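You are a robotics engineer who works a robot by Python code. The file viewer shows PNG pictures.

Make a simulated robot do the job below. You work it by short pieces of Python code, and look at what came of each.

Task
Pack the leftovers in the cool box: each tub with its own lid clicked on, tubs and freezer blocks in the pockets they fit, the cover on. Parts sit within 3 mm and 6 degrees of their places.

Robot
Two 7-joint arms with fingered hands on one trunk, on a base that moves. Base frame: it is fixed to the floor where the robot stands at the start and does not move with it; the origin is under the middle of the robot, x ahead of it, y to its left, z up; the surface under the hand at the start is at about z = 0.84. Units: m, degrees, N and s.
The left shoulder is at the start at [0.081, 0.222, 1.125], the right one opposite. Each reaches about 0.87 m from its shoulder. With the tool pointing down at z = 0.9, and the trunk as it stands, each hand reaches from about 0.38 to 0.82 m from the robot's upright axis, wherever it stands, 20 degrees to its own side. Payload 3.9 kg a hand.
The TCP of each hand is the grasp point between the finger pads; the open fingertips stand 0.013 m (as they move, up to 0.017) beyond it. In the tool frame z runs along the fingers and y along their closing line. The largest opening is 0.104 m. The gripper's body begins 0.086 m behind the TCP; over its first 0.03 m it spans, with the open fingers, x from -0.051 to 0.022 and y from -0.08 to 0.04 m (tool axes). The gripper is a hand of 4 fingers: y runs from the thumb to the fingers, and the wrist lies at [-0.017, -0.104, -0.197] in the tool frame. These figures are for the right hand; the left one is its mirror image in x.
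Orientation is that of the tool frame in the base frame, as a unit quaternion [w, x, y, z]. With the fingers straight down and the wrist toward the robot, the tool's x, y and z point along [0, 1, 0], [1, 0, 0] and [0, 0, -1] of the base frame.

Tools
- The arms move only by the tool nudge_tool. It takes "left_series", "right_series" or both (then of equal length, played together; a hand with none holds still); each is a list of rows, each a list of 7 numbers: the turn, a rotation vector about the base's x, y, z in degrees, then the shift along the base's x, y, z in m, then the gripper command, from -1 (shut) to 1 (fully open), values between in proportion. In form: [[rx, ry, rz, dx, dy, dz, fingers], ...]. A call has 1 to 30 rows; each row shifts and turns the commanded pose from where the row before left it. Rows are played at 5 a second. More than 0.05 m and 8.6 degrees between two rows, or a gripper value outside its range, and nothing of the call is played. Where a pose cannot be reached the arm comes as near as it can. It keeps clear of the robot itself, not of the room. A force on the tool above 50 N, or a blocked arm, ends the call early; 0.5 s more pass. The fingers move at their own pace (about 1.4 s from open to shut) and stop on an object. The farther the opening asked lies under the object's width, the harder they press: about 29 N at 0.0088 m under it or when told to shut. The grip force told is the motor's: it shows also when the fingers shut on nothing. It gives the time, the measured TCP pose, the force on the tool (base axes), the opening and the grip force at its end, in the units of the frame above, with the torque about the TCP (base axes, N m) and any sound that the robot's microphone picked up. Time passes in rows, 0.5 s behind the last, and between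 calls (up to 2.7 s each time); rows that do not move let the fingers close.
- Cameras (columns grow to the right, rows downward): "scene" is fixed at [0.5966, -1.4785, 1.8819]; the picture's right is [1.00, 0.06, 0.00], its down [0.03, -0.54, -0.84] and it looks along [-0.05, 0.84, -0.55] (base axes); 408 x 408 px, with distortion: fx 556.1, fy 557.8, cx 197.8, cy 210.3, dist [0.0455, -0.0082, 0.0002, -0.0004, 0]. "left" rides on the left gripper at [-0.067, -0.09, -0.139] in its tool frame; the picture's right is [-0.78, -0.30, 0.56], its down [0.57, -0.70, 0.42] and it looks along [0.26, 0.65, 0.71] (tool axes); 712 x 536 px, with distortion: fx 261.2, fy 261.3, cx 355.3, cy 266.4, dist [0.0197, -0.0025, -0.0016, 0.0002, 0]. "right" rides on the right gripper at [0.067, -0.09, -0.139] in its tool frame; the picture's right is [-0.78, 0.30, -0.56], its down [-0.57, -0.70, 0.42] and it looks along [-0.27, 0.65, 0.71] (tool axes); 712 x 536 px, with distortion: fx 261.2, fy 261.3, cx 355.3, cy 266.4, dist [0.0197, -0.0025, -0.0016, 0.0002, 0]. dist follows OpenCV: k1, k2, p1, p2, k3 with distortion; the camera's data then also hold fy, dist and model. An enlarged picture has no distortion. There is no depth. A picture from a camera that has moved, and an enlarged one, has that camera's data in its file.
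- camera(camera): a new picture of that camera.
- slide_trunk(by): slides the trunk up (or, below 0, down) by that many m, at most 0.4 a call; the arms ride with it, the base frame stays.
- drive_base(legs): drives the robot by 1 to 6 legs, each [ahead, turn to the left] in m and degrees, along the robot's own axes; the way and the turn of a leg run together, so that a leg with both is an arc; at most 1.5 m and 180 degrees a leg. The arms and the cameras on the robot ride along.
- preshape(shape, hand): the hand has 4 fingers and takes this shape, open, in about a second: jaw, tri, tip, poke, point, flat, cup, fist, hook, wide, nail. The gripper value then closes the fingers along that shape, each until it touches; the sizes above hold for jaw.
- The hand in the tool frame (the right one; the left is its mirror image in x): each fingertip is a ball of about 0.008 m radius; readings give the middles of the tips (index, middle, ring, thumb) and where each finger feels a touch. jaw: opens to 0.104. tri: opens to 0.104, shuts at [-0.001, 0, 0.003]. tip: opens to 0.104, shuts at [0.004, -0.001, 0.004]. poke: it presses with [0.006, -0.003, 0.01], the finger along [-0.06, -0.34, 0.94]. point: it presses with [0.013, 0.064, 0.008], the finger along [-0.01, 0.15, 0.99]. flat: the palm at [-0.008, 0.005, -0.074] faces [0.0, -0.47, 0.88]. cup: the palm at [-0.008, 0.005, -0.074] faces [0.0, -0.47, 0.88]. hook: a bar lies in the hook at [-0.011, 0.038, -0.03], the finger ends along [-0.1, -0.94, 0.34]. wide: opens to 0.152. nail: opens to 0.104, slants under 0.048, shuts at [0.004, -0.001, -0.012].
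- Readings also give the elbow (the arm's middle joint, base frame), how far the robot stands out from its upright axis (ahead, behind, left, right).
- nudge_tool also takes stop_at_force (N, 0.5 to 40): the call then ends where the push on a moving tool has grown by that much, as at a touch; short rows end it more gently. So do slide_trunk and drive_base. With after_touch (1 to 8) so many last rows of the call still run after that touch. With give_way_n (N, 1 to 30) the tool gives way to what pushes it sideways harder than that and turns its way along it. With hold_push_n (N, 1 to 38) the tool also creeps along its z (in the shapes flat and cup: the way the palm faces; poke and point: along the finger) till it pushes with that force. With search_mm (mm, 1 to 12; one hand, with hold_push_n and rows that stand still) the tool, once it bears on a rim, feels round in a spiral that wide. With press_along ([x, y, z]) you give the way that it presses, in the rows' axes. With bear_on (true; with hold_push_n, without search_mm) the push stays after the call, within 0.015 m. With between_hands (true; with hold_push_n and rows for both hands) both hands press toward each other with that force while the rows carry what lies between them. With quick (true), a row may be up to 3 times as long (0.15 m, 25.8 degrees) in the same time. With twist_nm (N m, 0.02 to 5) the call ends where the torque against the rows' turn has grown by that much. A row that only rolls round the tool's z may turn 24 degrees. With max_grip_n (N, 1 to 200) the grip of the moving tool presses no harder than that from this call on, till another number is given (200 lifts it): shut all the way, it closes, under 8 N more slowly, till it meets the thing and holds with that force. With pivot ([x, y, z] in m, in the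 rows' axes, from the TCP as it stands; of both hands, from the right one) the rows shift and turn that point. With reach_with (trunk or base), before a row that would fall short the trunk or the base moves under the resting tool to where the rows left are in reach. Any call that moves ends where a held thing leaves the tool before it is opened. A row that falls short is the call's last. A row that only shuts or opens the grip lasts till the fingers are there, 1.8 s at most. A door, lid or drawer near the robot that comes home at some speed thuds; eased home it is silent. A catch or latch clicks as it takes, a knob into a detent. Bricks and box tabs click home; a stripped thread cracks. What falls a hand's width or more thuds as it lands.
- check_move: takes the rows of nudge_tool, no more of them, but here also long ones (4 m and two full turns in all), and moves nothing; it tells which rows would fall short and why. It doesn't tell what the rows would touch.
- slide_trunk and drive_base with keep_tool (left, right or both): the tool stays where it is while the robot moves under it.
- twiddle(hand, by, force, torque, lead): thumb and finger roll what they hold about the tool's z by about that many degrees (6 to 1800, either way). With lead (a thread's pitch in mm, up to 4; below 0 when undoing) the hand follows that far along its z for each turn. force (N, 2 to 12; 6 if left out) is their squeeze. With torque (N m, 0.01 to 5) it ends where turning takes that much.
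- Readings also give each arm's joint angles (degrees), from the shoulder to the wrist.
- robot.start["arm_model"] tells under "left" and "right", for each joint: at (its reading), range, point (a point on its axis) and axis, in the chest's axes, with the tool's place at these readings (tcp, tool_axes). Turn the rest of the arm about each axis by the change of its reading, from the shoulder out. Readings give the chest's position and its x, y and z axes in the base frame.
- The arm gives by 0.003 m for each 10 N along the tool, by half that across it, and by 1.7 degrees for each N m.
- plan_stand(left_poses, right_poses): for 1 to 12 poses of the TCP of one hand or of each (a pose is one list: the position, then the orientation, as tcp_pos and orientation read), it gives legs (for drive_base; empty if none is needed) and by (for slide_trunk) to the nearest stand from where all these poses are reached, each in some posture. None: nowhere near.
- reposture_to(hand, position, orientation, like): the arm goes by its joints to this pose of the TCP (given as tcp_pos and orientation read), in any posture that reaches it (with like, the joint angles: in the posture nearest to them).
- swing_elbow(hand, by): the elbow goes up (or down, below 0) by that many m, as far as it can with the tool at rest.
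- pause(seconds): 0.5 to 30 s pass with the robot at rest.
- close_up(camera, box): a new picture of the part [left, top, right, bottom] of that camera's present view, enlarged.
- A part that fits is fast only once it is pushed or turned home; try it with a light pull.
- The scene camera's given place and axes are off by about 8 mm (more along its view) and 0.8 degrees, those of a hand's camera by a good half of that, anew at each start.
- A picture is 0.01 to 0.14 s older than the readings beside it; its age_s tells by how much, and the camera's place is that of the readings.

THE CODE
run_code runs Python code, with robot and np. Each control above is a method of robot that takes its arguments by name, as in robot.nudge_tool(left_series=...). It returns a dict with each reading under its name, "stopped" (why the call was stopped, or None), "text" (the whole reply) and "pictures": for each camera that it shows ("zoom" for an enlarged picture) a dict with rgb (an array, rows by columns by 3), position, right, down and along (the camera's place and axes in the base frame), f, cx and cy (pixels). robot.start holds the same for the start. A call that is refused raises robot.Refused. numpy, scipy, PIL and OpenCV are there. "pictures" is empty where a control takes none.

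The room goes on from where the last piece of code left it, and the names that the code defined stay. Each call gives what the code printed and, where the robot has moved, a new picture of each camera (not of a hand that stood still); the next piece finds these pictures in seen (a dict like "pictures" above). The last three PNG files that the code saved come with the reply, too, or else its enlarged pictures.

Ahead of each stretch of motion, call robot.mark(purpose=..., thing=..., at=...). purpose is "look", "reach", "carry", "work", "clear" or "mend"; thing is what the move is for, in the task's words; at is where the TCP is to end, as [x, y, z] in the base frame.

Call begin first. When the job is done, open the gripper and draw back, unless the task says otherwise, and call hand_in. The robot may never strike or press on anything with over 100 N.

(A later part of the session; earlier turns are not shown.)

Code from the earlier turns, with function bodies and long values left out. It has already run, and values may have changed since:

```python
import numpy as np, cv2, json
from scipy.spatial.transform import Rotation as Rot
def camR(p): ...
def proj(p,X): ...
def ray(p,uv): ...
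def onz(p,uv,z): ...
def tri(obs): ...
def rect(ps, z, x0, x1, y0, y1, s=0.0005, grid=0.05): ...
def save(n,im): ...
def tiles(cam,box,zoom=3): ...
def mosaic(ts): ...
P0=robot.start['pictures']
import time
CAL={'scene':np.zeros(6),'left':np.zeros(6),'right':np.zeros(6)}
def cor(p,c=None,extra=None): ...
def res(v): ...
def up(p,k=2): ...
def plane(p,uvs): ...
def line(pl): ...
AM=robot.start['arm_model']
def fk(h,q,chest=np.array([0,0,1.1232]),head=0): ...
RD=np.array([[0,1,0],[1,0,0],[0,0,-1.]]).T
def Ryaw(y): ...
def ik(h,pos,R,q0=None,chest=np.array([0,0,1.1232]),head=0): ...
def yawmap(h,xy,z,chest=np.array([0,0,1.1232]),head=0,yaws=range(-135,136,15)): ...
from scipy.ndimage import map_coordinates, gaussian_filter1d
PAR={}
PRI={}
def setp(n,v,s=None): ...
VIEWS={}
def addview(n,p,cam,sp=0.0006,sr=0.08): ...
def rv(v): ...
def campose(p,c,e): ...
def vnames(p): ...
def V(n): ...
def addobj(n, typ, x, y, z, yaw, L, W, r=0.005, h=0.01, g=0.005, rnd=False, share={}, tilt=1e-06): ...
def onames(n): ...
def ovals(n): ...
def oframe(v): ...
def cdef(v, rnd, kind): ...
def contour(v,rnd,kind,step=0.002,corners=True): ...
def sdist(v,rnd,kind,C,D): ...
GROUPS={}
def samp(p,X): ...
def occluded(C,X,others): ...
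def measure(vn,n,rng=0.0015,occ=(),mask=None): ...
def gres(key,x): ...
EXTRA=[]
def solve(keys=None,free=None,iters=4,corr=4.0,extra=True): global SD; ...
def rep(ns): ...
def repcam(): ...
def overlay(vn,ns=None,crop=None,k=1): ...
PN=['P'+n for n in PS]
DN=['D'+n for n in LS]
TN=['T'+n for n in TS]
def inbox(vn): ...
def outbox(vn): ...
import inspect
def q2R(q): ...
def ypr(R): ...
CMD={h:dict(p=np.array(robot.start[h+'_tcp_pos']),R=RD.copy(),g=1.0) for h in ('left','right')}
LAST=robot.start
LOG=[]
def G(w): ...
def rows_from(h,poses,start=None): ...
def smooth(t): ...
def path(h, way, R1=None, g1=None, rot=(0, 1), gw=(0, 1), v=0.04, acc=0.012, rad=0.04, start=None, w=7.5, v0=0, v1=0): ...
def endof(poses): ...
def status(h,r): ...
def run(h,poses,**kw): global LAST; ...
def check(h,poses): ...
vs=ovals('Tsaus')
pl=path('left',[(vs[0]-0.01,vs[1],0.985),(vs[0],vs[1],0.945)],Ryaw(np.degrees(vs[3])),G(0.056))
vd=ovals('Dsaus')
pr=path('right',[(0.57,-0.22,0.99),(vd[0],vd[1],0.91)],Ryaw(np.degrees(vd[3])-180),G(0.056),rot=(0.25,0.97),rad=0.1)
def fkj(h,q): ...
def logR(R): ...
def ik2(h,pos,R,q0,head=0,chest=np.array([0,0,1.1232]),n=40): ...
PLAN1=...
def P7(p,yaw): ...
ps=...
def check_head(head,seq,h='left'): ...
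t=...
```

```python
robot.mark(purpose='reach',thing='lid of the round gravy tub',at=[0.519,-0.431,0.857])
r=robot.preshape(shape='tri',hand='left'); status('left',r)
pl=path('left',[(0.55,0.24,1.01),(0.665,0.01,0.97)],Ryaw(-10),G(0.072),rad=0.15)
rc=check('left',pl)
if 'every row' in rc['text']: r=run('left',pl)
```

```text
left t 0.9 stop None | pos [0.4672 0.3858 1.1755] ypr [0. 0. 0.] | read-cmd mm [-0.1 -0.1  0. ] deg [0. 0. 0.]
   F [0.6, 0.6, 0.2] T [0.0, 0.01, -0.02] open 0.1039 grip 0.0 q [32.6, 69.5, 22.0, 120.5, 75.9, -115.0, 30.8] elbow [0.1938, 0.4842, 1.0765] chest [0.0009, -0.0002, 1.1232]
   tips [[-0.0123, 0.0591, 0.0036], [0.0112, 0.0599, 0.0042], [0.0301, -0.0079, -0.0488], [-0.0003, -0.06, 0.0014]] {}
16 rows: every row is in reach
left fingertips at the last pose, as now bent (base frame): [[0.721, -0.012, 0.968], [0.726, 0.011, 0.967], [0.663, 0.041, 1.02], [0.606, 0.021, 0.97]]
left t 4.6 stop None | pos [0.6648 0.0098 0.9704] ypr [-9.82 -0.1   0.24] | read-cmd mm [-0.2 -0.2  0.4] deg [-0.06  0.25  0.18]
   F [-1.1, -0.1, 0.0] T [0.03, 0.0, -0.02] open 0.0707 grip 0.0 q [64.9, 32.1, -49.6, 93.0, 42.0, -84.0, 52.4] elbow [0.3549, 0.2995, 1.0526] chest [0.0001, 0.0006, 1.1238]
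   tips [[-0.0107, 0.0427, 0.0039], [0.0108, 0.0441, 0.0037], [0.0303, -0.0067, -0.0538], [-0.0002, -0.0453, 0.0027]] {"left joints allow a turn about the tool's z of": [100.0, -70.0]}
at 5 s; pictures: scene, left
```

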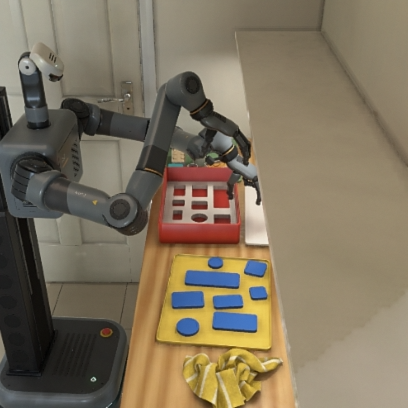

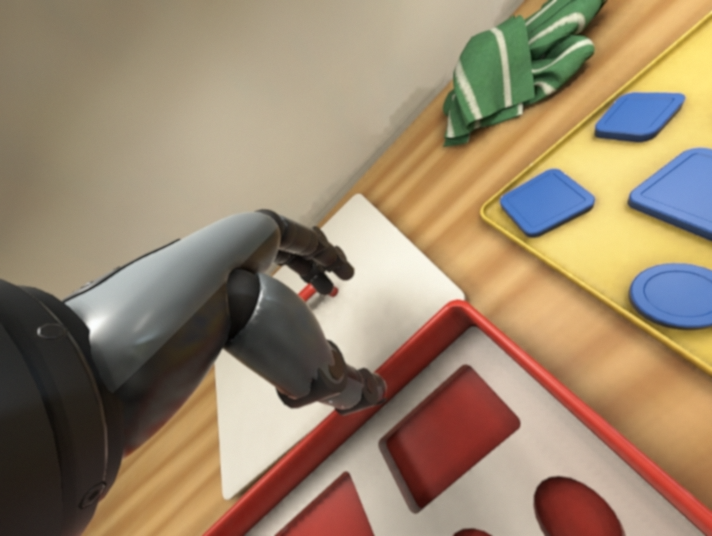

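```python
VN=[0]
def grab(cam,box=None,zoom=None):
    if cam=='scene': p=mosaic(tiles(cam,box or [140,120,300,370],zoom or 5))
    else: p=mosaic(tiles(cam,box or [200,60,712,536],zoom or 2.2))
    VN[0]+=1; n=cam[0].upper()+str(VN[0]); addview(n,p,cam)
    p['tcp']=np.array(LAST['left_tcp_pos']); p['cmd']=dict(CMD['left']); return n
a=grab('left',[200,0,712,536]); s_=grab('scene',[190,120,290,230],6)
for rng in (.004,.002,.0012):
    for n in PN: measure(a,n,rng,mask=inbox(a))
    for n in DN: measure(a,n,rng)
    solve()
repcam(); rep(PN+DN); print({k:round(v*1000,2) for k,v in PAR.items() if k.startswith('v'+a)})
save('a.png',overlay(a)); save('b.png',cv2.resize(VIEWS[s_]['rgb'],None,fx=2,fy=2,interpolation=cv2.INTER_CUBIC))
```

```text
scene [ 6.4  2.  -2.3] [ 0.24  0.37 -0.09] sd [3.55 2.4  3.92 0.03 0.1  0.07]
left [ 0.2 -0.  -1.1] [-0.06  0.29 -0.22] sd [2.11 2.13 2.16 0.1  0.09 0.1 ]
right [-1.2 -1.   0.3] [-0.34  0.17 -0.51] sd [2.15 2.12 2.12 0.12 0.11 0.12]
Pdump    x0.5912 y0.2028 z0.8573 yaw   2.78 L152.8 W55.8 r6.1 h10.0 g5.0  S0:175/0.11 L0:192/0.10 R0:90/0.01 L1:67/0.00
Pcrk     x0.5995 y0.0328 z0.8573 yaw   2.78 L112.9 W55.8 r6.1 h10.0 g5.0  S0:67/0.10 L0:154/0.04 R0:154/0.01 L1:154/0.00
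Pcar     x0.5134 y0.2362 z0.8573 yaw   2.78 L84.7 W55.7 r6.1 h10.0 g5.0  S0:105/0.11 L0:126/0.00
Psaus    x0.4402 y0.2357 z0.8573 yaw   2.78 L77.7 W42.7 r6.1 h10.0 g5.0  S0:84/0.19 L0:106/0.01
Ppeas    x0.5180 y0.1411 z0.8573 yaw   2.78 L55.8 W55.7 r6.1 h10.0 g5.0  S0:96/0.11 L0:96/0.02 R0:30/0.03
Poli     x0.4443 y0.1506 z0.8573 yaw   2.78 L42.8 W42.7 r6.1 h10.0 g5.0  S0:68/0.11 L0:72/0.03
Pgrav    x0.5218 y0.0621 z0.8573 yaw   0.00 L55.5 W55.5 r6.1 h10.0 g5.0  S0:70/0.09 L0:86/0.09 R0:86/0.02 L1:5/0.08
Pberr    x0.5253 y-0.0099 z0.8573 yaw   0.00 L42.5 W42.5 r6.1 h10.0 g5.0  L0:22/0.03 R0:66/0.03 L1:38/0.02
Pb1      x0.4482 y0.0746 z0.8573 yaw   2.78 L60.9 W32.5 r6.1 h10.0 g5.0  S0:80/0.11 L0:32/0.02 R0:17/0.02
Pb2      x0.4520 y-0.0075 z0.8573 yaw   2.78 L60.8 W32.9 r6.1 h10.0 g5.0  R0:80/0.00
Ddump    x0.5767 y-0.2382 z0.8510 yaw  87.91 L156.0 W58.8 r9.1 h9.8 g6.4  S0:275/0.10 R0:174/0.02 L1:92/0.08
Dcrk     x0.6422 y-0.4070 z0.8510 yaw  87.62 L116.1 W58.7 r9.1 h9.8 g6.4  S0:218/0.12 R0:202/0.10
Dcar     x0.5125 y-0.3300 z0.8510 yaw  96.73 L88.1 W58.7 r9.1 h9.8 g6.4  S0:146/0.10 R0:199/0.10
Dsaus    x0.6229 y-0.3306 z0.8510 yaw  98.07 L80.8 W46.1 r9.1 h9.8 g6.4  S0:111/0.10 R0:87/0.09
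Dpeas    x0.7023 y-0.1817 z0.8510 yaw  74.10 L58.8 W58.8 r9.1 h9.8 g6.4  S0:131/0.05 R0:146/0.08 L1:127/0.08
Doli     x0.7066 y-0.2901 z0.8510 yaw  98.80 L45.8 W45.6 r9.1 h9.8 g6.4  S0:87/0.08 R0:8/0.09 L1:79/0.01
Dgrav    x0.5203 y-0.4329 z0.8510 yaw   0.00 L58.6 W58.6 r9.1 h9.8 g6.4  S0:129/0.09 R0:109/0.08
Dberr    x0.5831 y-0.1625 z0.8510 yaw   0.00 L45.6 W45.6 r9.1 h9.8 g6.4  S0:96/0.07 R0:100/0.06 L1:57/0.01
{'vL1.0': np.float64(-0.23), 'vL1.1': np.float64(-0.03), 'vL1.2': np.float64(0.19), 'vL1.3': np.float64(-0.3), 'vL1.4': np.float64(0.57), 'vL1.5': np.float64(0.16)}
at 5 s; pictures: a.png, b.png
```

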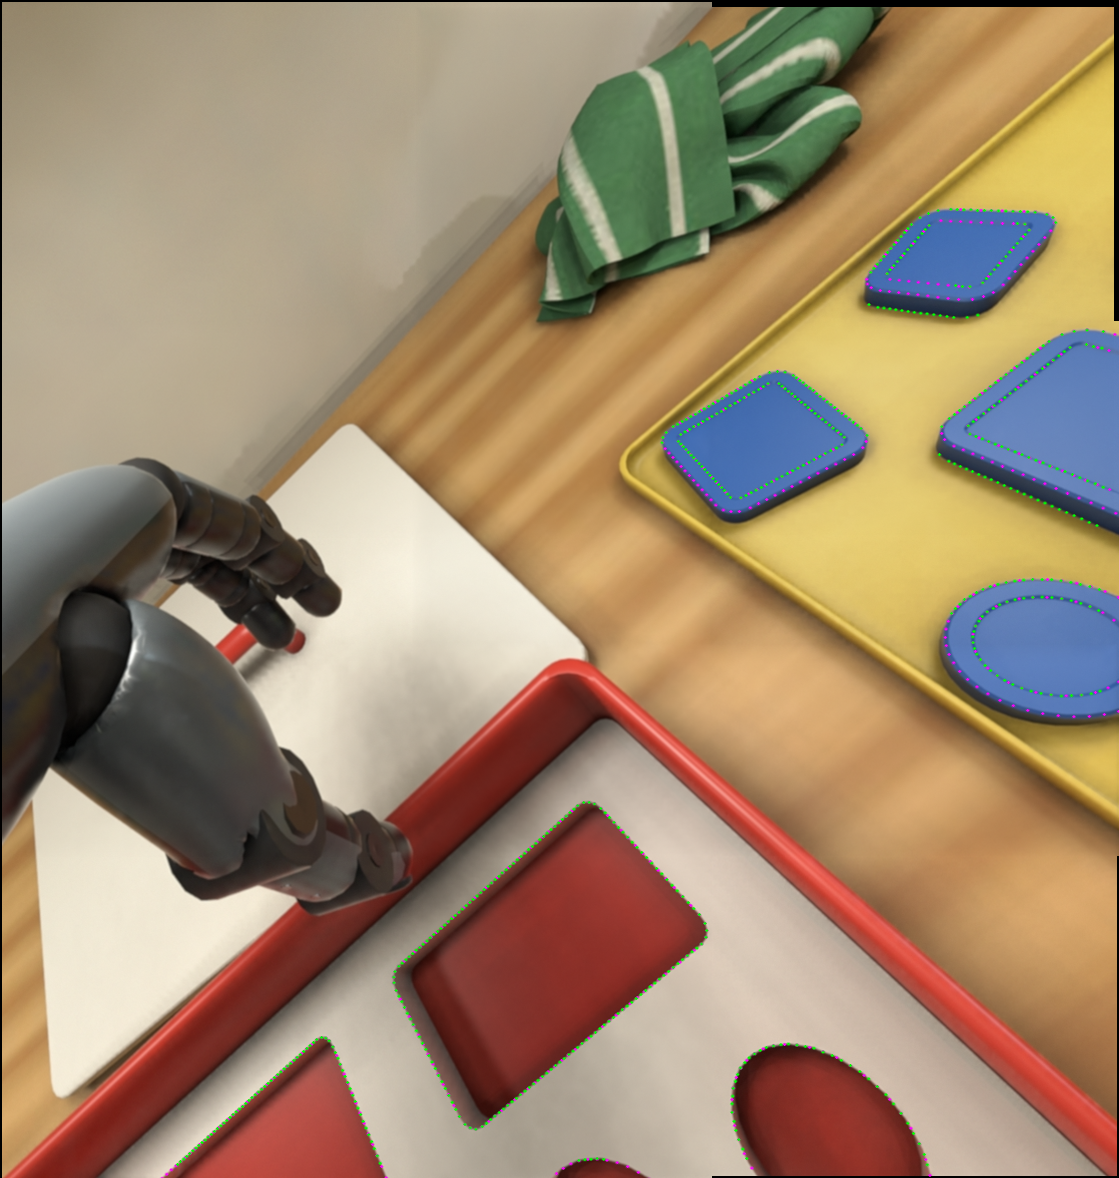

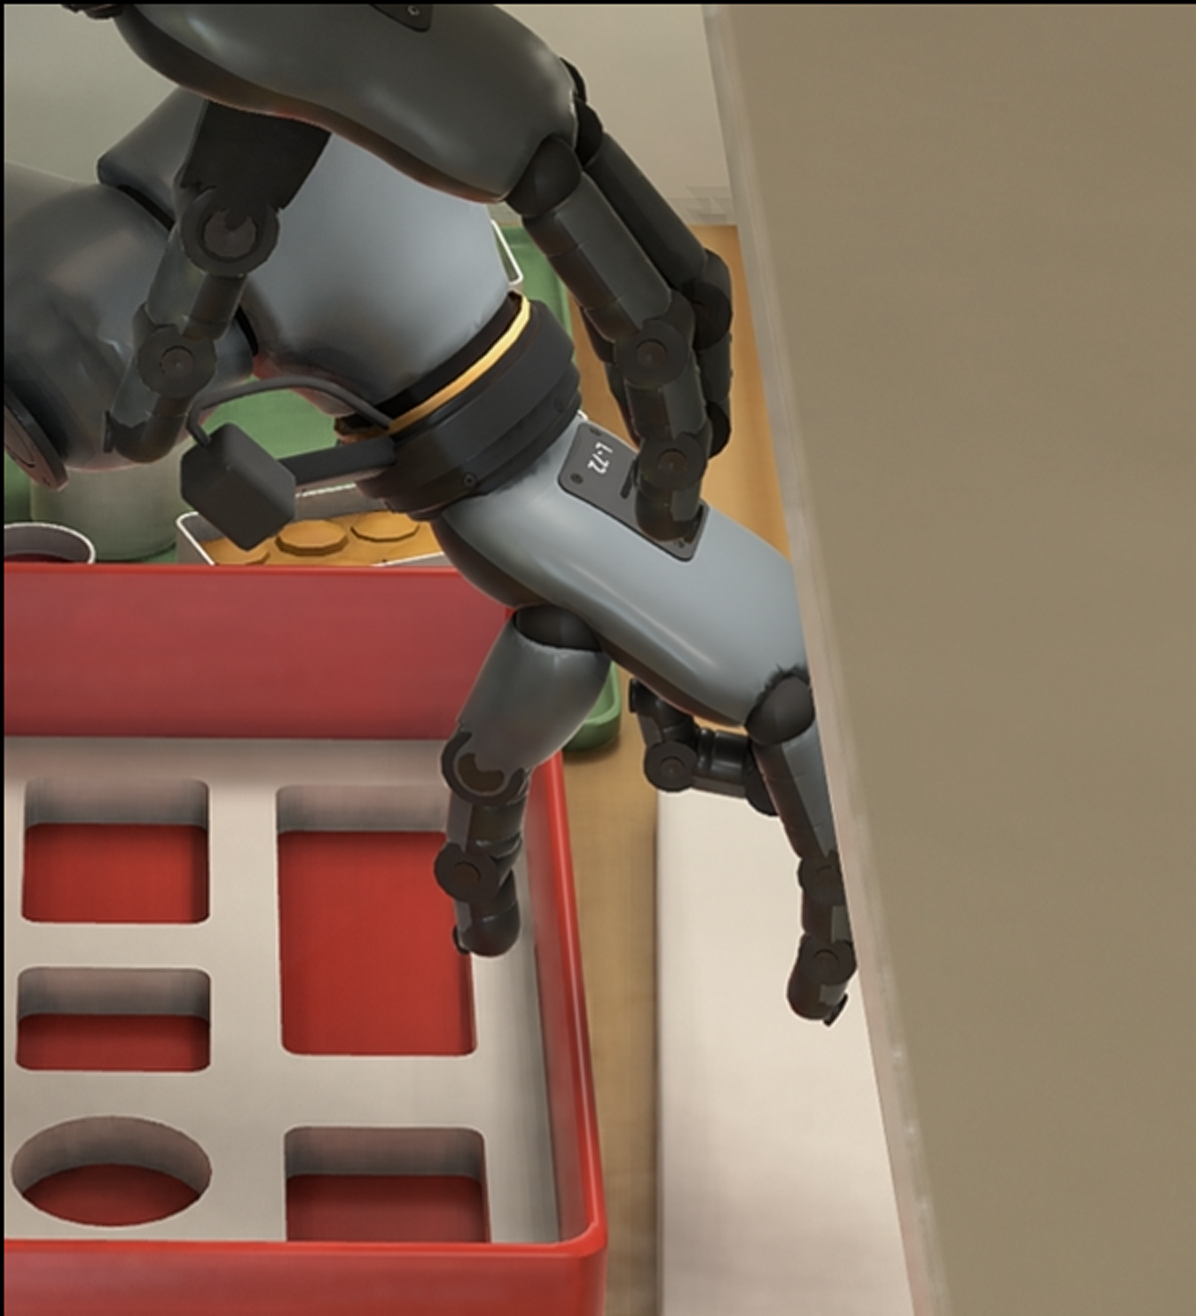

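```python
robot.mark(purpose='reach',thing='lid of the round gravy tub',at=[0.516,-0.42,0.97])
r=robot.drive_base(legs=[[0,-40]]); LAST=r
print(r['text'])
```

```text
time: 7.3
left_tcp_pos: [0.5168, -0.4176, 0.9715]
left_orientation: [-0.002, 0.938, 0.346, -0.001]
left_force: [0.4, 0.4, -0.6]
left_wrist_torque: [-0.01, 0.02, -0.02]
left_opening: 0.0708
left_finger_force: 0.0
left_shape: tri
left_fingertips: [[-0.0107, 0.0427, 0.0039], [0.0108, 0.0441, 0.0037], [0.0303, -0.0067, -0.0538], [-0.0002, -0.0453, 0.0027]]
left_joint angles: [64.8, 32.2, -49.5, 93.1, 42.0, -84.0, 52.3]
left_elbow: [0.4649, 0.0025, 1.0511]
right_tcp_pos: [0.3821, -0.4707, 1.1818]
right_orientation: [0.0, 0.905, 0.426, -0.001]
right_force: [-0.1, -0.5, 0.3]
right_wrist_torque: [0.01, -0.03, -0.02]
right_opening: 0.1038
right_finger_force: 0.1
right_shape: jaw
right_fingertips: [[0.0119, 0.0588, 0.0025], [-0.0111, 0.0596, 0.0041], [-0.0353, 0.0603, -0.0005], [-0.0006, -0.0599, 0.0014]]
right_joint angles: [73.4, 40.0, -25.7, 104.0, 52.2, -115.1, 51.8]
right_elbow: [0.0639, -0.4803, 1.1172]
trunk travel left (down, up): [-0.577, 0.363]
robot x, y, heading: [-0.0002, 0.0021, -39.8]
stands out: [0.74, 0.24, 0.374, 0.406]
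chest position: [-0.0002, 0.0003, 1.1239]
chest axes: [[0.769, -0.6393, -0.0002], [0.6393, 0.769, 0.0002], [0.0, -0.0003, 1.0]]
at 7 s; pictures: scene, right, left
```

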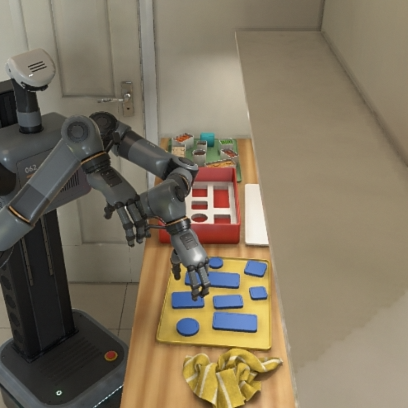

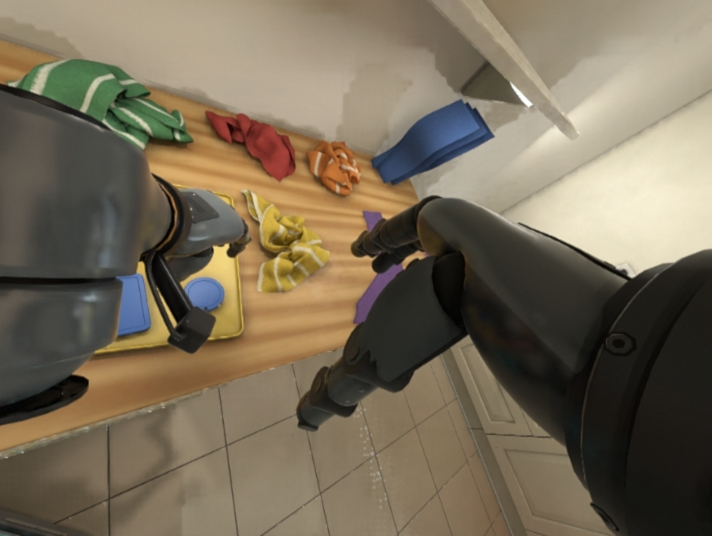

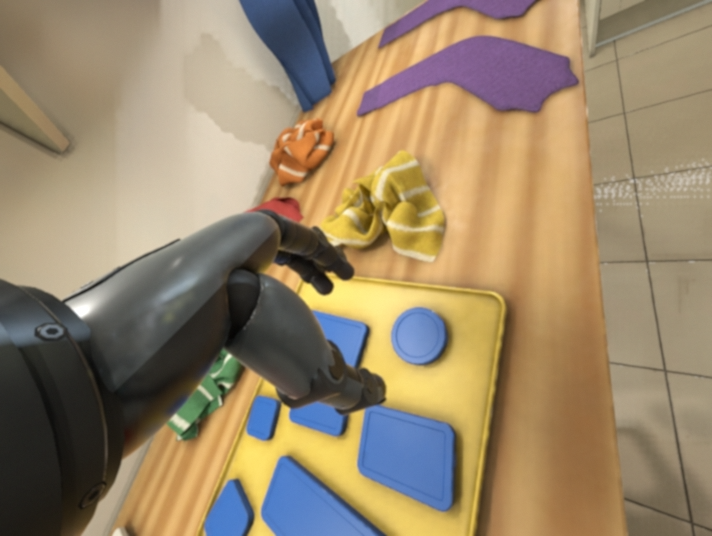

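```python
Hh=rv([0,0,np.radians(-39.74)])
CMD['left']=dict(p=(Hh@CMD['left']['p']+np.array(r['left_tcp_pos']))/2,R=Hh@CMD['left']['R'],g=CMD['left']['g']); print(CMD['left']['p'])
CMD['right']=dict(p=np.array(r['right_tcp_pos']),R=Hh@RD,g=1.0)
a=grab('left',[190,250,560,536]); s_=grab('scene',[150,120,290,350],5)
for rng in (.004,.002,.0012):
    for n in DN: measure(a,n,rng)
    for n in TN: measure(s_,n,rng*1.5,occ=[m for m in TN if m!='Tcar'] if n!='Tcar' else (),mask=outbox(s_))
    solve()
repcam(); rep(DN+TN); print({k:round(v*1000,2) for k,v in PAR.items() if k.startswith('vL')})
save('a.png',overlay(a)); save('b.png',overlay(s_))
```

```text
[ 0.51727354 -0.41752408  0.97075   ]
scene [ 9.6  4.3 -5. ] [ 0.25  0.25 -0.16] sd [3.11 2.24 3.6  0.03 0.09 0.07]
left [ 2.6 -2.2 -2.3] [-0.21  0.28 -0.27] sd [1.7  1.63 1.87 0.09 0.08 0.09]
right [1.1 1.1 1.2] [-0.25  0.13 -0.59] sd [1.82 1.75 1.86 0.11 0.1  0.11]
Ddump    x0.5771 y-0.2413 z0.8507 yaw  88.03 L156.0 W58.8 r9.1 h9.8 g6.4  S0:275/0.10 R0:174/0.02 L1:92/0.07 L3:168/0.10
Dcrk     x0.6430 y-0.4101 z0.8507 yaw  87.75 L116.1 W58.8 r9.1 h9.8 g6.4  S0:218/0.13 R0:202/0.09 L3:100/0.09
Dcar     x0.5132 y-0.3332 z0.8507 yaw  96.83 L88.0 W58.8 r9.1 h9.8 g6.4  S0:146/0.12 R0:199/0.08 L3:200/0.03
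Dsaus    x0.6235 y-0.3338 z0.8507 yaw  98.22 L80.8 W45.8 r9.1 h9.8 g6.4  S0:111/0.11 R0:87/0.09 L3:75/0.09
Dpeas    x0.7026 y-0.1846 z0.8507 yaw  74.20 L58.8 W58.8 r9.1 h9.8 g6.4  S0:131/0.05 R0:146/0.08 L1:127/0.06 L3:54/0.11
Doli     x0.7072 y-0.2928 z0.8507 yaw  98.94 L45.8 W45.6 r9.1 h9.8 g6.4  S0:87/0.07 R0:8/0.09 L1:79/0.03 L3:69/0.11
Dgrav    x0.5212 y-0.4362 z0.8507 yaw   0.00 L58.6 W58.6 r9.1 h9.8 g6.4  S0:129/0.10 R0:109/0.09 L3:128/0.01
Dberr    x0.5834 y-0.1657 z0.8507 yaw   0.00 L45.7 W45.7 r9.1 h9.8 g6.4  S0:96/0.09 R0:100/0.07 L1:57/0.03
Tdump    x0.4170 y0.4591 z0.8912 yaw   5.42 L150.6 W53.4 r6.4 h36.0 g5.0  S0:176/0.10 L0:185/0.02 S4:112/0.10
Tcrk     x0.5823 y0.3807 z0.8910 yaw -65.49 L110.6 W53.5 r6.4 h50.5 g5.0  S0:107/0.06 L0:148/0.02 S4:98/0.10
Tcar     x0.4209 y0.6005 z0.8908 yaw -38.18 L82.6 W53.5 r6.4 h44.0 g5.0  L0:122/0.02 S4:119/0.10
Tsaus    x0.6163 y0.4761 z0.8909 yaw  36.67 L75.5 W40.5 r6.4 h50.5 g5.0  S0:100/0.04 L0:100/0.02 S4:100/0.00
Tpeas    x0.6001 y0.5778 z0.8908 yaw  13.08 L53.8 W53.5 r6.4 h50.5 g5.0  S0:89/0.11 L0:31/0.00 S4:87/0.10
Tgrav    x0.4974 y0.4686 z0.8909 yaw   0.00 L53.3 W53.3 r6.4 h50.5 g5.0  S0:40/0.11 L0:80/0.03 S4:78/0.10
Tberr    x0.4787 y0.3546 z0.8910 yaw   0.00 L40.3 W40.3 r6.4 h50.5 g5.0  S0:30/0.06 L0:60/0.01 S4:8/0.07
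Toli     x0.5018 y0.5547 z0.8907 yaw   3.54 L40.5 W40.4 r6.4 h50.0 g5.0  S4:62/0.10
{'vL0.0': np.float64(-0.0), 'vL0.1': np.float64(-0.03), 'vL0.2': np.float64(-0.34), 'vL0.3': np.float64(-0.25), 'vL0.4': np.float64(-0.45), 'vL0.5': np.float64(0.12), 'vL1.0': np.float64(0.41), 'vL1.1': np.float64(0.07), 'vL1.2': np.float64(-0.41), 'vL1.3': np.float64(-0.59), 'vL1.4': np.float64(-0.58), 'vL1.5': np.float64(0.43), 'vL3.0': np.float64(-0.43), 'vL3.1': np.float64(0.16), 'vL3.2': np.float64(0.78), 'vL3.3': np.float64(1.32), 'vL3.4': np.float64(0.54), 'vL3.5': np.float64(-0.38)}
at 7 s; pictures: a.png, b.png
```

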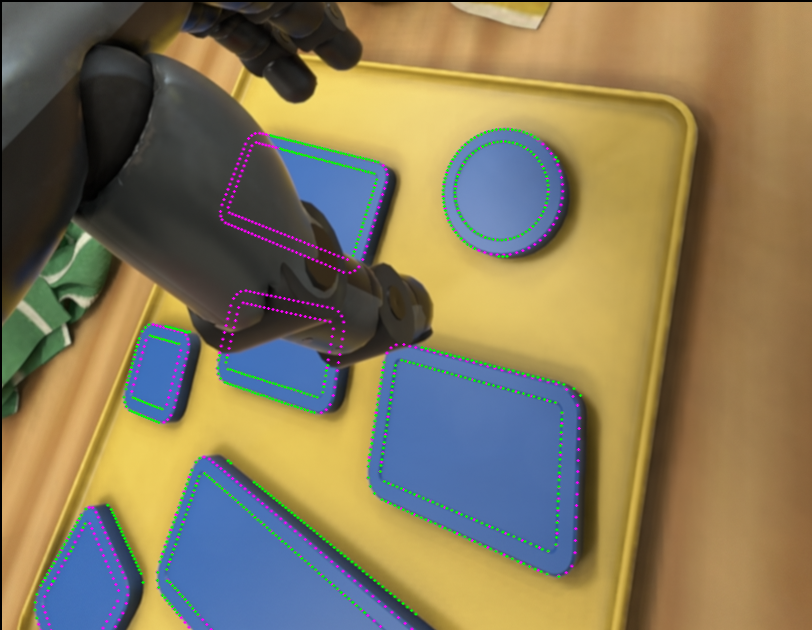

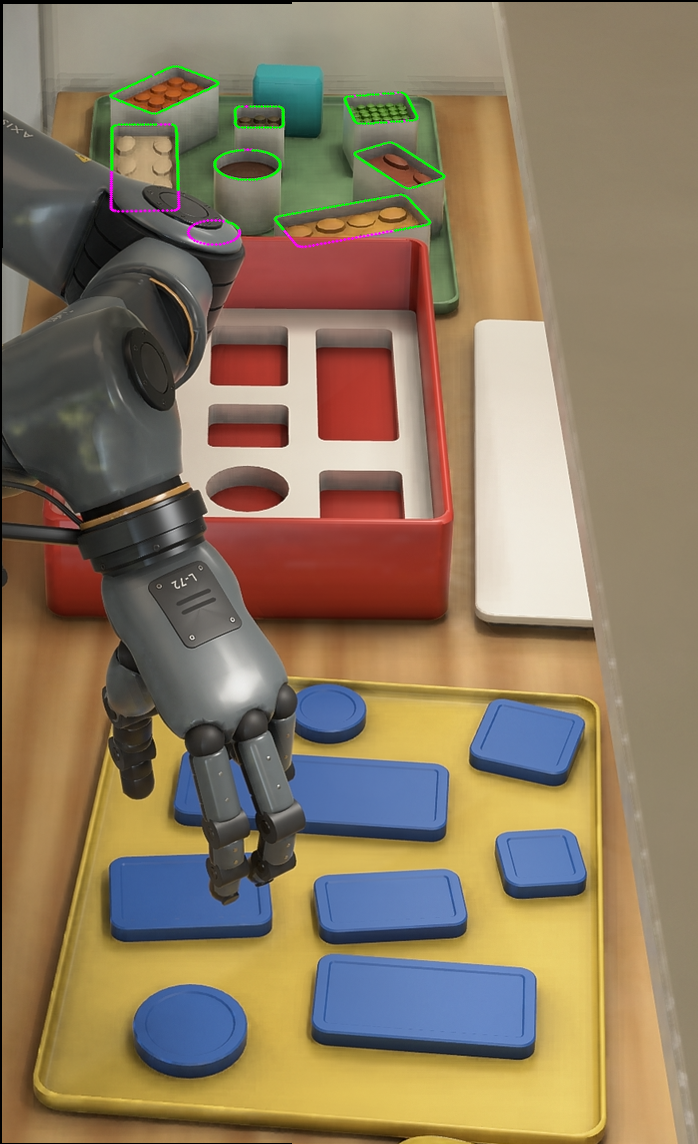

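```python
CAM_T=np.array([-0.067,-0.09,-0.139])
def tips_world(r,h='left',R=None):
    R=q2R(r[h+'_orientation']) if R is None else R
    return np.array(r[h+'_fingertips'])@R.T+np.array(r[h+'_tcp_pos'])
def draw_balls(p,C,rad=0.008,k=1,col=(255,255,0),im=None):
    im=cv2.resize(p['rgb'],None,fx=k,fy=k,interpolation=cv2.INTER_CUBIC) if im is None else im
    for c in C:
        d=c-p['position']; d/=np.linalg.norm(d); e1=np.cross(d,[0,0,1]); e1/=np.linalg.norm(e1); e2=np.cross(d,e1)
        t=np.linspace(0,6.283,40); U=proj(p,c+rad*(np.outer(np.cos(t),e1)+np.outer(np.sin(t),e2)))
        for u in (U+.5)*k-.5: cv2.circle(im,(int(u[0]*8),int(u[1]*8)),8,col,-1,cv2.LINE_AA,3)
    return im
def bright(im,g=0.6): return (255*(im/255.)**g).astype(np.uint8)
z1=robot.close_up(camera='left',box=[280,225,420,425])['pictures']['zoom']; z1['cam']='left'
z2=robot.close_up(camera='scene',box=[160,255,228,323])['pictures']['zoom']; z2['cam']='scene'
T=tips_world(LAST)[[0,1,3]]
print('camera in tool frame by the readings',(z1['position']-np.array(LAST['left_tcp_pos']))@q2R(LAST['left_orientation']))
im=draw_balls(cor(z1),T,k=2); im=draw_balls(z1,T,k=2,col=(255,0,0),im=im); save('a.png',bright(im))
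save('b.png',bright(draw_balls(cor(z2),T,k=3)))
```

```text
camera in tool frame by the readings [-0.06660156 -0.08885638 -0.13767355]
at 7 s; pictures: a.png, b.png
```

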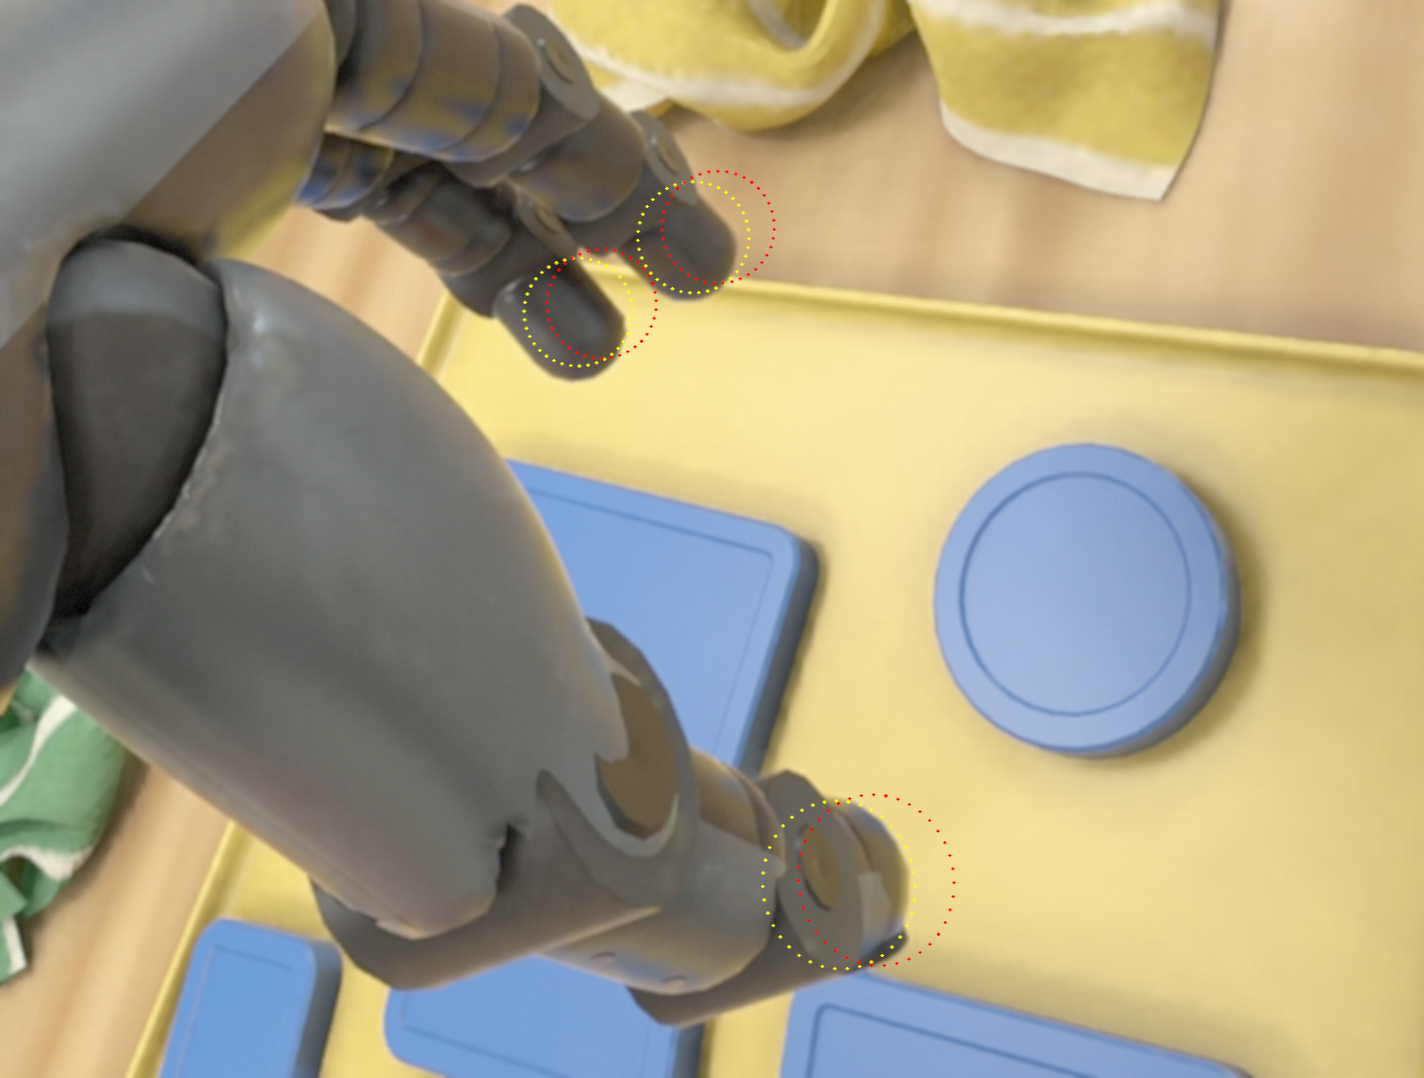

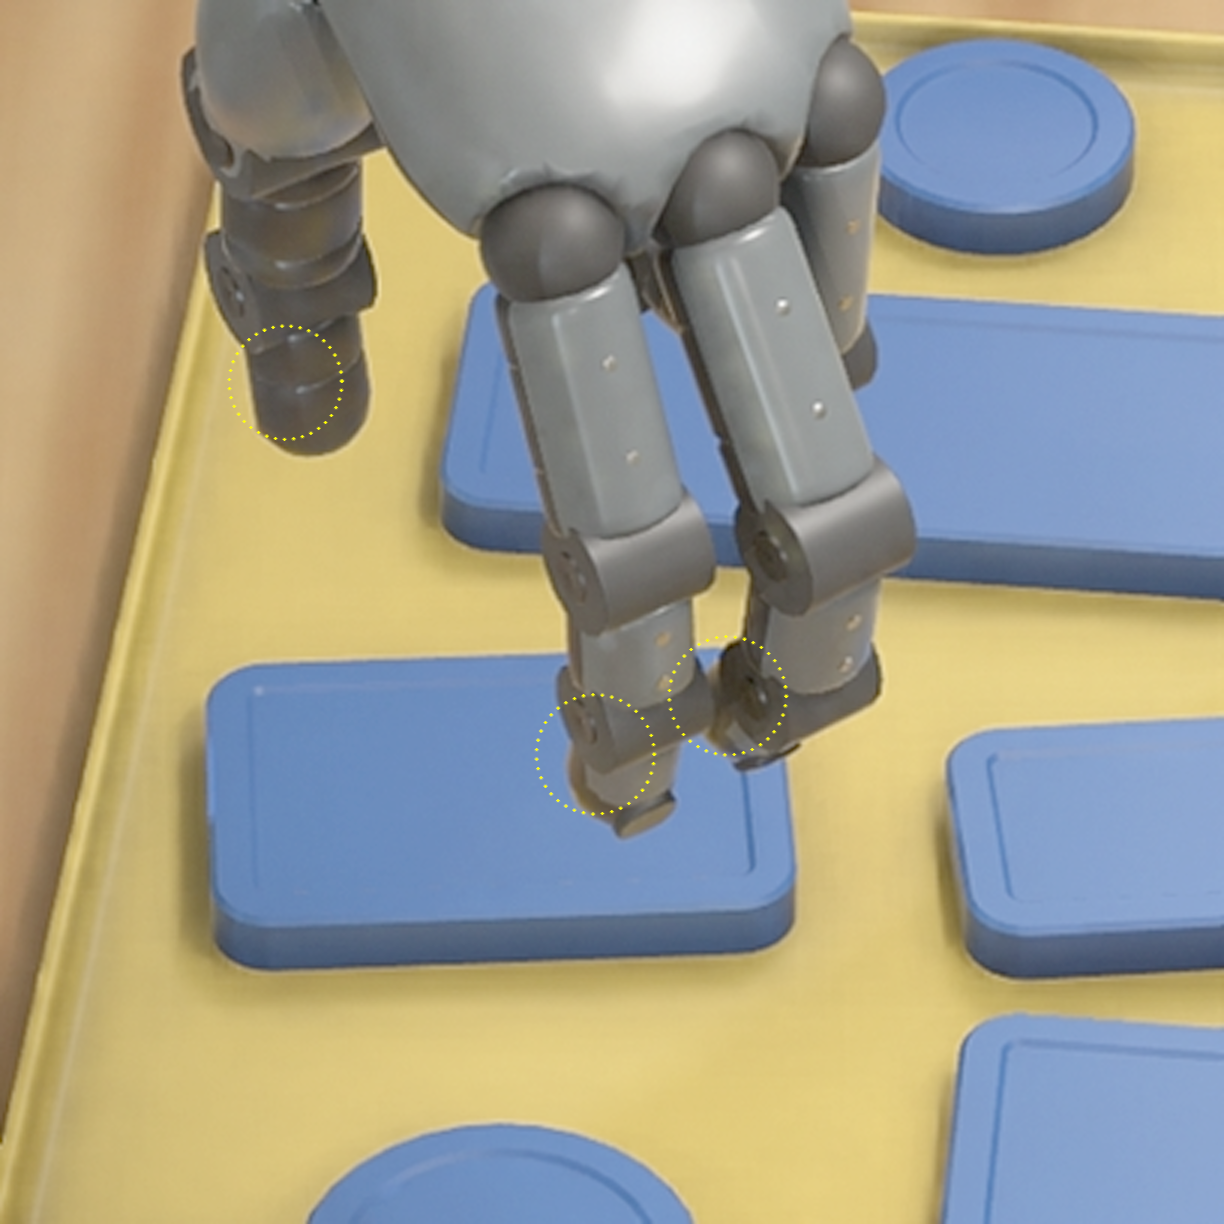

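```python
Rtc=camR(P0['left'])@RD   # rows: camera axes in the tool frame
Rtc2=camR(z1)@CMD['left']['R']; print(np.degrees(logR(Rtc@Rtc2.T)))
def px(u,k): return (np.array(u)+.5)/k-.5
tipsT=np.array(LAST['left_fingertips'])[[0,1,3]]
obsH=[(px(u,2)-[z1['cx'],z1['cy']])/z1['f'] for u in [(686,248),(575,328),(836,880)]]
def f_hand(x,obs=obsH,T=tipsT):
    X=((T-CAM_T)@Rtc.T-x[:3])@rv(x[3:]); return ((X[:,:2]-np.array(obs)*X[:,2:])/0.0009).ravel()
EXTRA.append(([f'left.{i}' for i in range(6)],f_hand))
Tw=tipsT@CMD['left']['R'].T+(np.array(LAST['left_tcp_pos'])+z1['position']-CMD['left']['R']@CAM_T)/2
obsS=[(px(u,3)-[z2['cx'],z2['cy']])/z2['f'] for u in [(623,760),(760,700),(311,396)]]
def f_scene(x,obs=obsS,T=Tw):
    C,R=campose(VIEWS['S0'],x,np.zeros(6)); X=(T-C)@R.T; return ((X[:,:2]-np.array(obs)*X[:,2:])/0.0012).ravel()
EXTRA.append(([f'scene.{i}' for i in range(6)],f_scene))
def fuse(n,tcp):
    # the TCP reading is a second, independent reading of the camera's place
    p=VIEWS[n]; Rt=p['R0'].T@Rtc; d=(np.array(tcp)+Rt@CAM_T-p['position'])/2
    for i in range(3): PRI[f'v{n}.{i}']=(d[i],0.0005)
    return d
print(fuse('L0',robot.start['left_tcp_pos']),fuse('L1',VIEWS['L1']['tcp']),fuse('L3',VIEWS['L3']['tcp']))
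solve(); repcam(); rep(DN); print(f_hand(CAL['left']).round(1),f_scene(CAL['scene']).round(1))
print({k:round(float(v)*1000,2) for k,v in PAR.items() if k.startswith('vL')})
v=ovals('Dgrav')
robot.mark(purpose='reach',thing='lid of the round gravy tub',at=[v[0],v[1],0.875])
pl=path('left',[(v[0],v[1],0.92),(v[0],v[1],0.875)],Ryaw(-50),G(0.072))
rc=check('left',pl)
if 'every row' in rc['text']: r=run('left',pl)
```

```text
[-0.16946489 -0.05090884 -0.113979  ]
[-0.0005   0.00015 -0.0009 ] [-0.00046995  0.00073665 -0.00076409] [-0.00069375  0.00047613  0.00049964]
scene [ 3.9  3.6 -5.6] [ 0.26  0.39 -0.08] sd [1.49 1.08 2.02 0.03 0.05 0.04]
left [ 3.1 -4.2 -4.4] [-0.12  0.35 -0.16] sd [0.47 0.55 0.78 0.07 0.06 0.06]
right [ 2.5  2.2 -0.3] [-0.35  0.2  -0.49] sd [0.95 0.92 0.94 0.1  0.09 0.09]
Ddump    x0.5750 y-0.2429 z0.8526 yaw  87.87 L155.9 W58.8 r9.1 h9.8 g6.4  S0:275/0.10 R0:174/0.03 L1:92/0.07 L3:168/0.09
Dcrk     x0.6404 y-0.4117 z0.8526 yaw  87.59 L116.0 W58.8 r9.1 h9.8 g6.4  S0:218/0.13 R0:202/0.09 L3:100/0.10
Dcar     x0.5109 y-0.3345 z0.8526 yaw  96.66 L87.9 W58.7 r9.1 h9.8 g6.4  S0:146/0.13 R0:199/0.07 L3:200/0.03
Dsaus    x0.6212 y-0.3354 z0.8526 yaw  98.06 L80.7 W45.8 r9.1 h9.8 g6.4  S0:111/0.11 R0:87/0.08 L3:75/0.09
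Dpeas    x0.7006 y-0.1865 z0.8526 yaw  74.04 L58.7 W58.7 r9.1 h9.8 g6.4  S0:131/0.05 R0:146/0.08 L1:127/0.06 L3:54/0.10
Doli     x0.7048 y-0.2947 z0.8526 yaw  98.79 L45.8 W45.6 r9.1 h9.8 g6.4  S0:87/0.07 R0:8/0.08 L1:79/0.03 L3:69/0.11
Dgrav    x0.5186 y-0.4374 z0.8526 yaw   0.00 L58.6 W58.6 r9.1 h9.8 g6.4  S0:129/0.09 R0:109/0.09 L3:128/0.02
Dberr    x0.5815 y-0.1673 z0.8526 yaw   0.00 L45.6 W45.6 r9.1 h9.8 g6.4  S0:96/0.08 R0:100/0.07 L1:57/0.03
[ 0.1  0.2 -0.2 -1.  -0.9  0.3] [-0.5  0.5 -1.   0.6 -0.3 -0.2]
{'vL0.0': -0.39, 'vL0.1': 0.31, 'vL0.2': -1.04, 'vL0.3': 0.16, 'vL0.4': -0.77, 'vL0.5': 0.18, 'vL1.0': -0.54, 'vL1.1': 0.56, 'vL1.2': -0.85, 'vL1.3': -0.87, 'vL1.4': -0.09, 'vL1.5': 0.36, 'vL3.0': -1.06, 'vL3.1': 0.54, 'vL3.2': 0.56, 'vL3.3': 1.29, 'vL3.4': 0.97, 'vL3.5': -0.36}
6 rows: every row is in reach
left fingertips at the last pose, as now bent (base frame): [[0.538, -0.477, 0.871], [0.556, -0.463, 0.871], [0.537, -0.412, 0.929], [0.49, -0.402, 0.872]]
left t 8.9 stop None | pos [ 0.5187 -0.4376  0.8737] ypr [-4.951e+01 -3.000e-02  2.500e-01] | read-cmd mm [ 0.1 -0.2 -1.3] deg [0.18 0.19 0.5 ]
   F [0.5, -0.6, -0.8] T [0.02, 0.0, 0.01] open 0.0708 grip 0.1 q [59.2, 27.2, -55.5, 85.2, 34.5, -73.8, 53.6] elbow [0.4464, -0.0015, 1.0119] chest [-0.0, 0.0005, 1.1239]
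   tips [[-0.0107, 0.0427, 0.0039], [0.0108, 0.0441, 0.0037], [0.0303, -0.0067, -0.0538], [-0.0002, -0.0453, 0.0027]] {"left joints allow a turn about the tool's z of": [90.0, -80.0]}
at 9 s; pictures: scene, left
```

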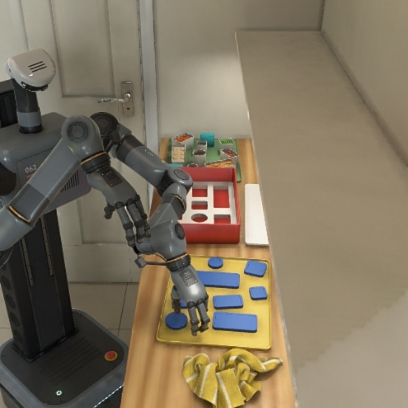

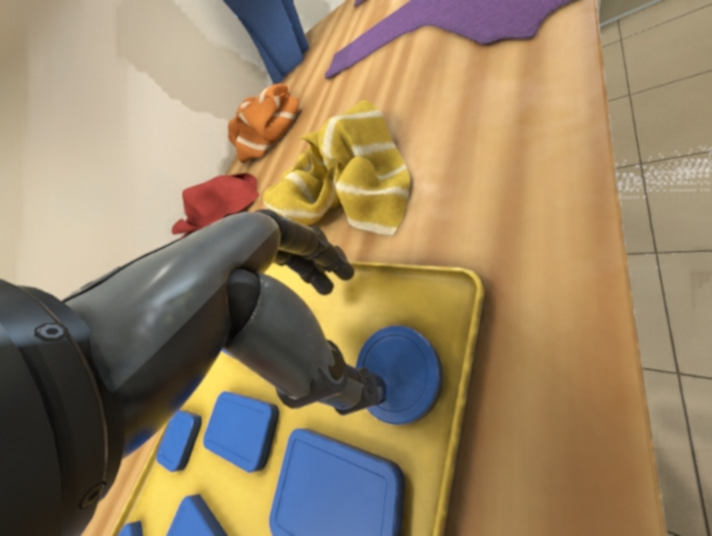

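```python
Rtc=(camR(P0['left'])@RD+camR(z1)@q2R([-0.002,0.938,0.346,-0.001])+VIEWS['L1']['R0']@q2R(LOG[0][2]['left_orientation']))/3
u_,_,vt_=np.linalg.svd(Rtc); Rtc=u_@vt_; print(Rtc.round(4))
def toolpose(n):
    p=VIEWS[n]; e=np.array([PAR[f'v{n}.{i}'] for i in range(6)]); Rt=rv(e[3:])@p['R0'].T@Rtc
    return np.array(p['position'])+e[:3]-Rt@CAM_T,Rt
def look(box=None,zoom=None):
    a=grab('left',box,zoom); fuse(a,LAST['left_tcp_pos']); return a
def showtool(a):
    p,R=toolpose(a); print('tool by vision',p.round(4),ypr(R),'minus cmd',((p-VIEWS[a]['cmd']['p'])*1000).round(1),np.degrees(logR(R@VIEWS[a]['cmd']['R'].T)).round(2)); return p,R
a=look([140,280,470,536])
for rng in (.003,.0012):
    for n in DN: measure(a,n,rng)
    solve(iters=3)
repcam(); rep(DN); p,R=showtool(a); print('lid in tool',((ovals('Dgrav')[:3]-p)@R*1000).round(1))
save('a.png',overlay(a))
```

```text
[[-0.776  -0.2957  0.5571]
 [ 0.5727 -0.7005  0.4259]
 [ 0.2644  0.6495  0.7129]]
scene [ 4.4  3.7 -4. ] [ 0.26  0.37 -0.1 ] sd [1.42 1.06 1.83 0.03 0.05 0.04]
left [ 3.4 -4.  -4.3] [-0.12  0.36 -0.19] sd [0.44 0.53 0.72 0.07 0.05 0.06]
right [2.3 2.3 0. ] [-0.34  0.18 -0.51] sd [0.92 0.91 0.91 0.1  0.09 0.09]
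Ddump    x0.5751 y-0.2426 z0.8525 yaw  87.91 L155.8 W58.7 r9.1 h9.8 g6.4  S0:275/0.10 R0:174/0.03 L1:92/0.07 L3:168/0.10 L5:54/0.11
Dcrk     x0.6404 y-0.4112 z0.8525 yaw  87.65 L115.9 W58.7 r9.1 h9.8 g6.4  S0:218/0.14 R0:202/0.09 L3:100/0.10 L5:8/0.12
Dcar     x0.5110 y-0.3342 z0.8525 yaw  96.71 L87.8 W58.7 r9.1 h9.8 g6.4  S0:146/0.13 R0:199/0.08 L3:200/0.03 L5:91/0.08
Dsaus    x0.6211 y-0.3350 z0.8525 yaw  98.11 L80.6 W45.7 r9.1 h9.8 g6.4  S0:111/0.13 R0:87/0.07 L3:75/0.06 L5:112/0.02
Dpeas    x0.7005 y-0.1862 z0.8525 yaw  74.07 L58.7 W58.7 r9.1 h9.8 g6.4  S0:131/0.05 R0:146/0.08 L1:127/0.06 L3:54/0.11 L5:4/0.07
Doli     x0.7048 y-0.2944 z0.8525 yaw  98.77 L45.8 W45.5 r9.1 h9.8 g6.4  S0:87/0.05 R0:8/0.08 L1:79/0.04 L3:69/0.11 L5:55/0.09
Dgrav    x0.5188 y-0.4370 z0.8525 yaw   0.00 L58.5 W58.5 r9.1 h9.8 g6.4  S0:129/0.09 R0:109/0.09 L3:128/0.02
Dberr    x0.5815 y-0.1671 z0.8525 yaw   0.00 L45.6 W45.6 r9.1 h9.8 g6.4  S0:96/0.08 R0:100/0.07 L1:57/0.02
tool by vision [ 0.5181 -0.4373  0.8738] [-4.956e+01 -1.000e-02  3.300e-01] minus cmd [-0.6  0.1 -1.2] [0.24 0.23 0.44]
lid in tool [ 0.7  0.3 21.2]
at 9 s; pictures: a.png
```

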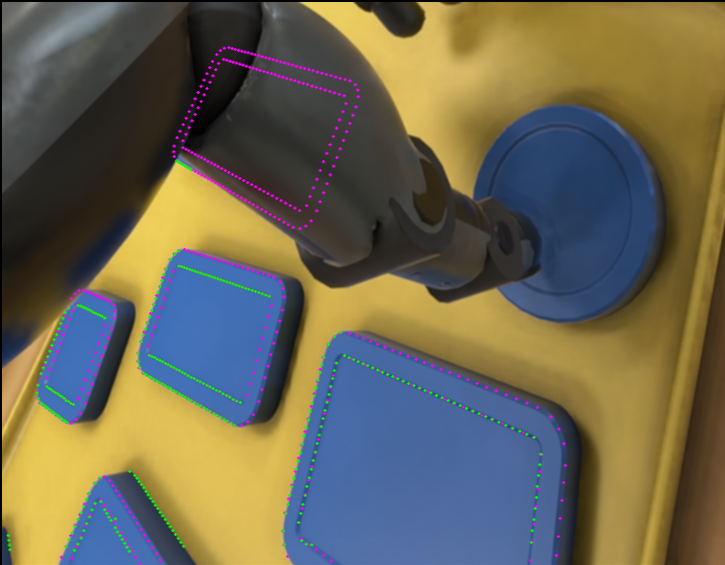

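```python
print(measure(a,'Dgrav',.003),[k for k in GROUPS if k[0]==a])
save('a.png',overlay(a,['Dgrav'],crop=80,k=2))
im=VIEWS[a]['rgb']; print(im[160,560],im[110,565],im[98,565],im[230,655],im[230,675])
```

```text
0 [('L5', 'Ddump', 'top'), ('L5', 'Ddump', 'bot'), ('L5', 'Ddump', 'groove'), ('L5', 'Dcrk', 'top'), ('L5', 'Dcar', 'top'), ('L5', 'Dcar', 'groove'), ('L5', 'Dsaus', 'top'), ('L5', 'Dsaus', 'groove'), ('L5', 'Doli', 'top'), ('L5', 'Doli', 'groove'), ('L5', 'Dpeas', 'bot')]
[ 41  66 107] [ 42  69 113] [107  88  39] [48 60 81] [71 58 22]
at 9 s; pictures: a.png
```

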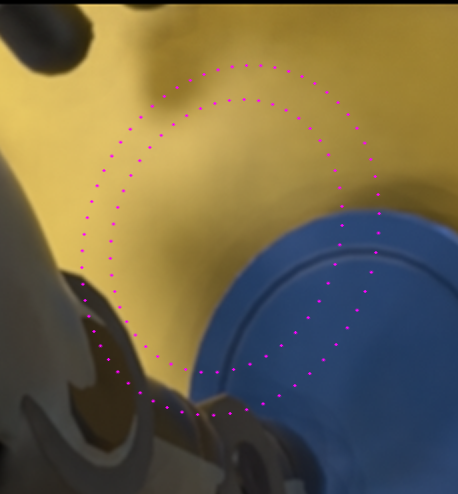

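```python
z2=robot.close_up(camera='scene',box=[150,285,218,353])['pictures']['zoom']; z2['cam']='scene'
im=draw_balls(cor(z2),tips_world(LAST)[[0,1,3]],k=3)
for u in proj(cor(z2),contour(ovals('Dgrav'),True,'top')[0])*3+1: cv2.circle(im,(int(u[0]),int(u[1])),2,(255,0,255),-1)
save('a.png',bright(im,0.8)); print(LAST['text'])
z3=robot.close_up(camera='left',box=[280,240,480,440])['pictures']['zoom']; save('b.png',bright(up(z3),0.7))
```

```text
time: 8.9
left_tcp_pos: [0.5187, -0.4376, 0.8737]
left_orientation: [-0.002, 0.938, 0.346, -0.001]
left_force: [0.5, -0.6, -0.8]
left_wrist_torque: [0.02, 0.0, 0.01]
left_opening: 0.0708
left_finger_force: 0.1
left_shape: tri
left_fingertips: [[-0.0107, 0.0427, 0.0039], [0.0108, 0.0441, 0.0037], [0.0303, -0.0067, -0.0538], [-0.0002, -0.0453, 0.0027]]
left_joint angles: [59.2, 27.2, -55.5, 85.2, 34.5, -73.8, 53.6]
left_elbow: [0.4464, -0.0015, 1.0119]
right_tcp_pos: [0.3821, -0.4708, 1.1818]
right_orientation: [0.0, 0.905, 0.425, -0.001]
right_force: [0.8, 0.2, -0.2]
right_wrist_torque: [-0.01, -0.05, -0.01]
right_opening: 0.1038
right_finger_force: 0.2
right_shape: jaw
right_fingertips: [[0.0119, 0.0588, 0.0025], [-0.0111, 0.0596, 0.0041], [-0.0353, 0.0603, -0.0005], [-0.0006, -0.0599, 0.0014]]
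right_joint angles: [73.4, 40.0, -25.7, 104.0, 52.2, -115.1, 51.8]
right_elbow: [0.0639, -0.4803, 1.1172]
left joints allow a turn about the tool's z of: [90.0, -80.0]
trunk travel left (down, up): [-0.577, 0.363]
robot x, y, heading: [-0.0002, 0.0021, -39.9]
stands out: [0.753, 0.24, 0.358, 0.406]
chest position: [-0.0, 0.0005, 1.1239]
chest axes: [[0.7687, -0.6396, -0.0002], [0.6396, 0.7687, 0.0], [0.0001, -0.0001, 1.0]]
at 9 s; pictures: a.png, b.png
```

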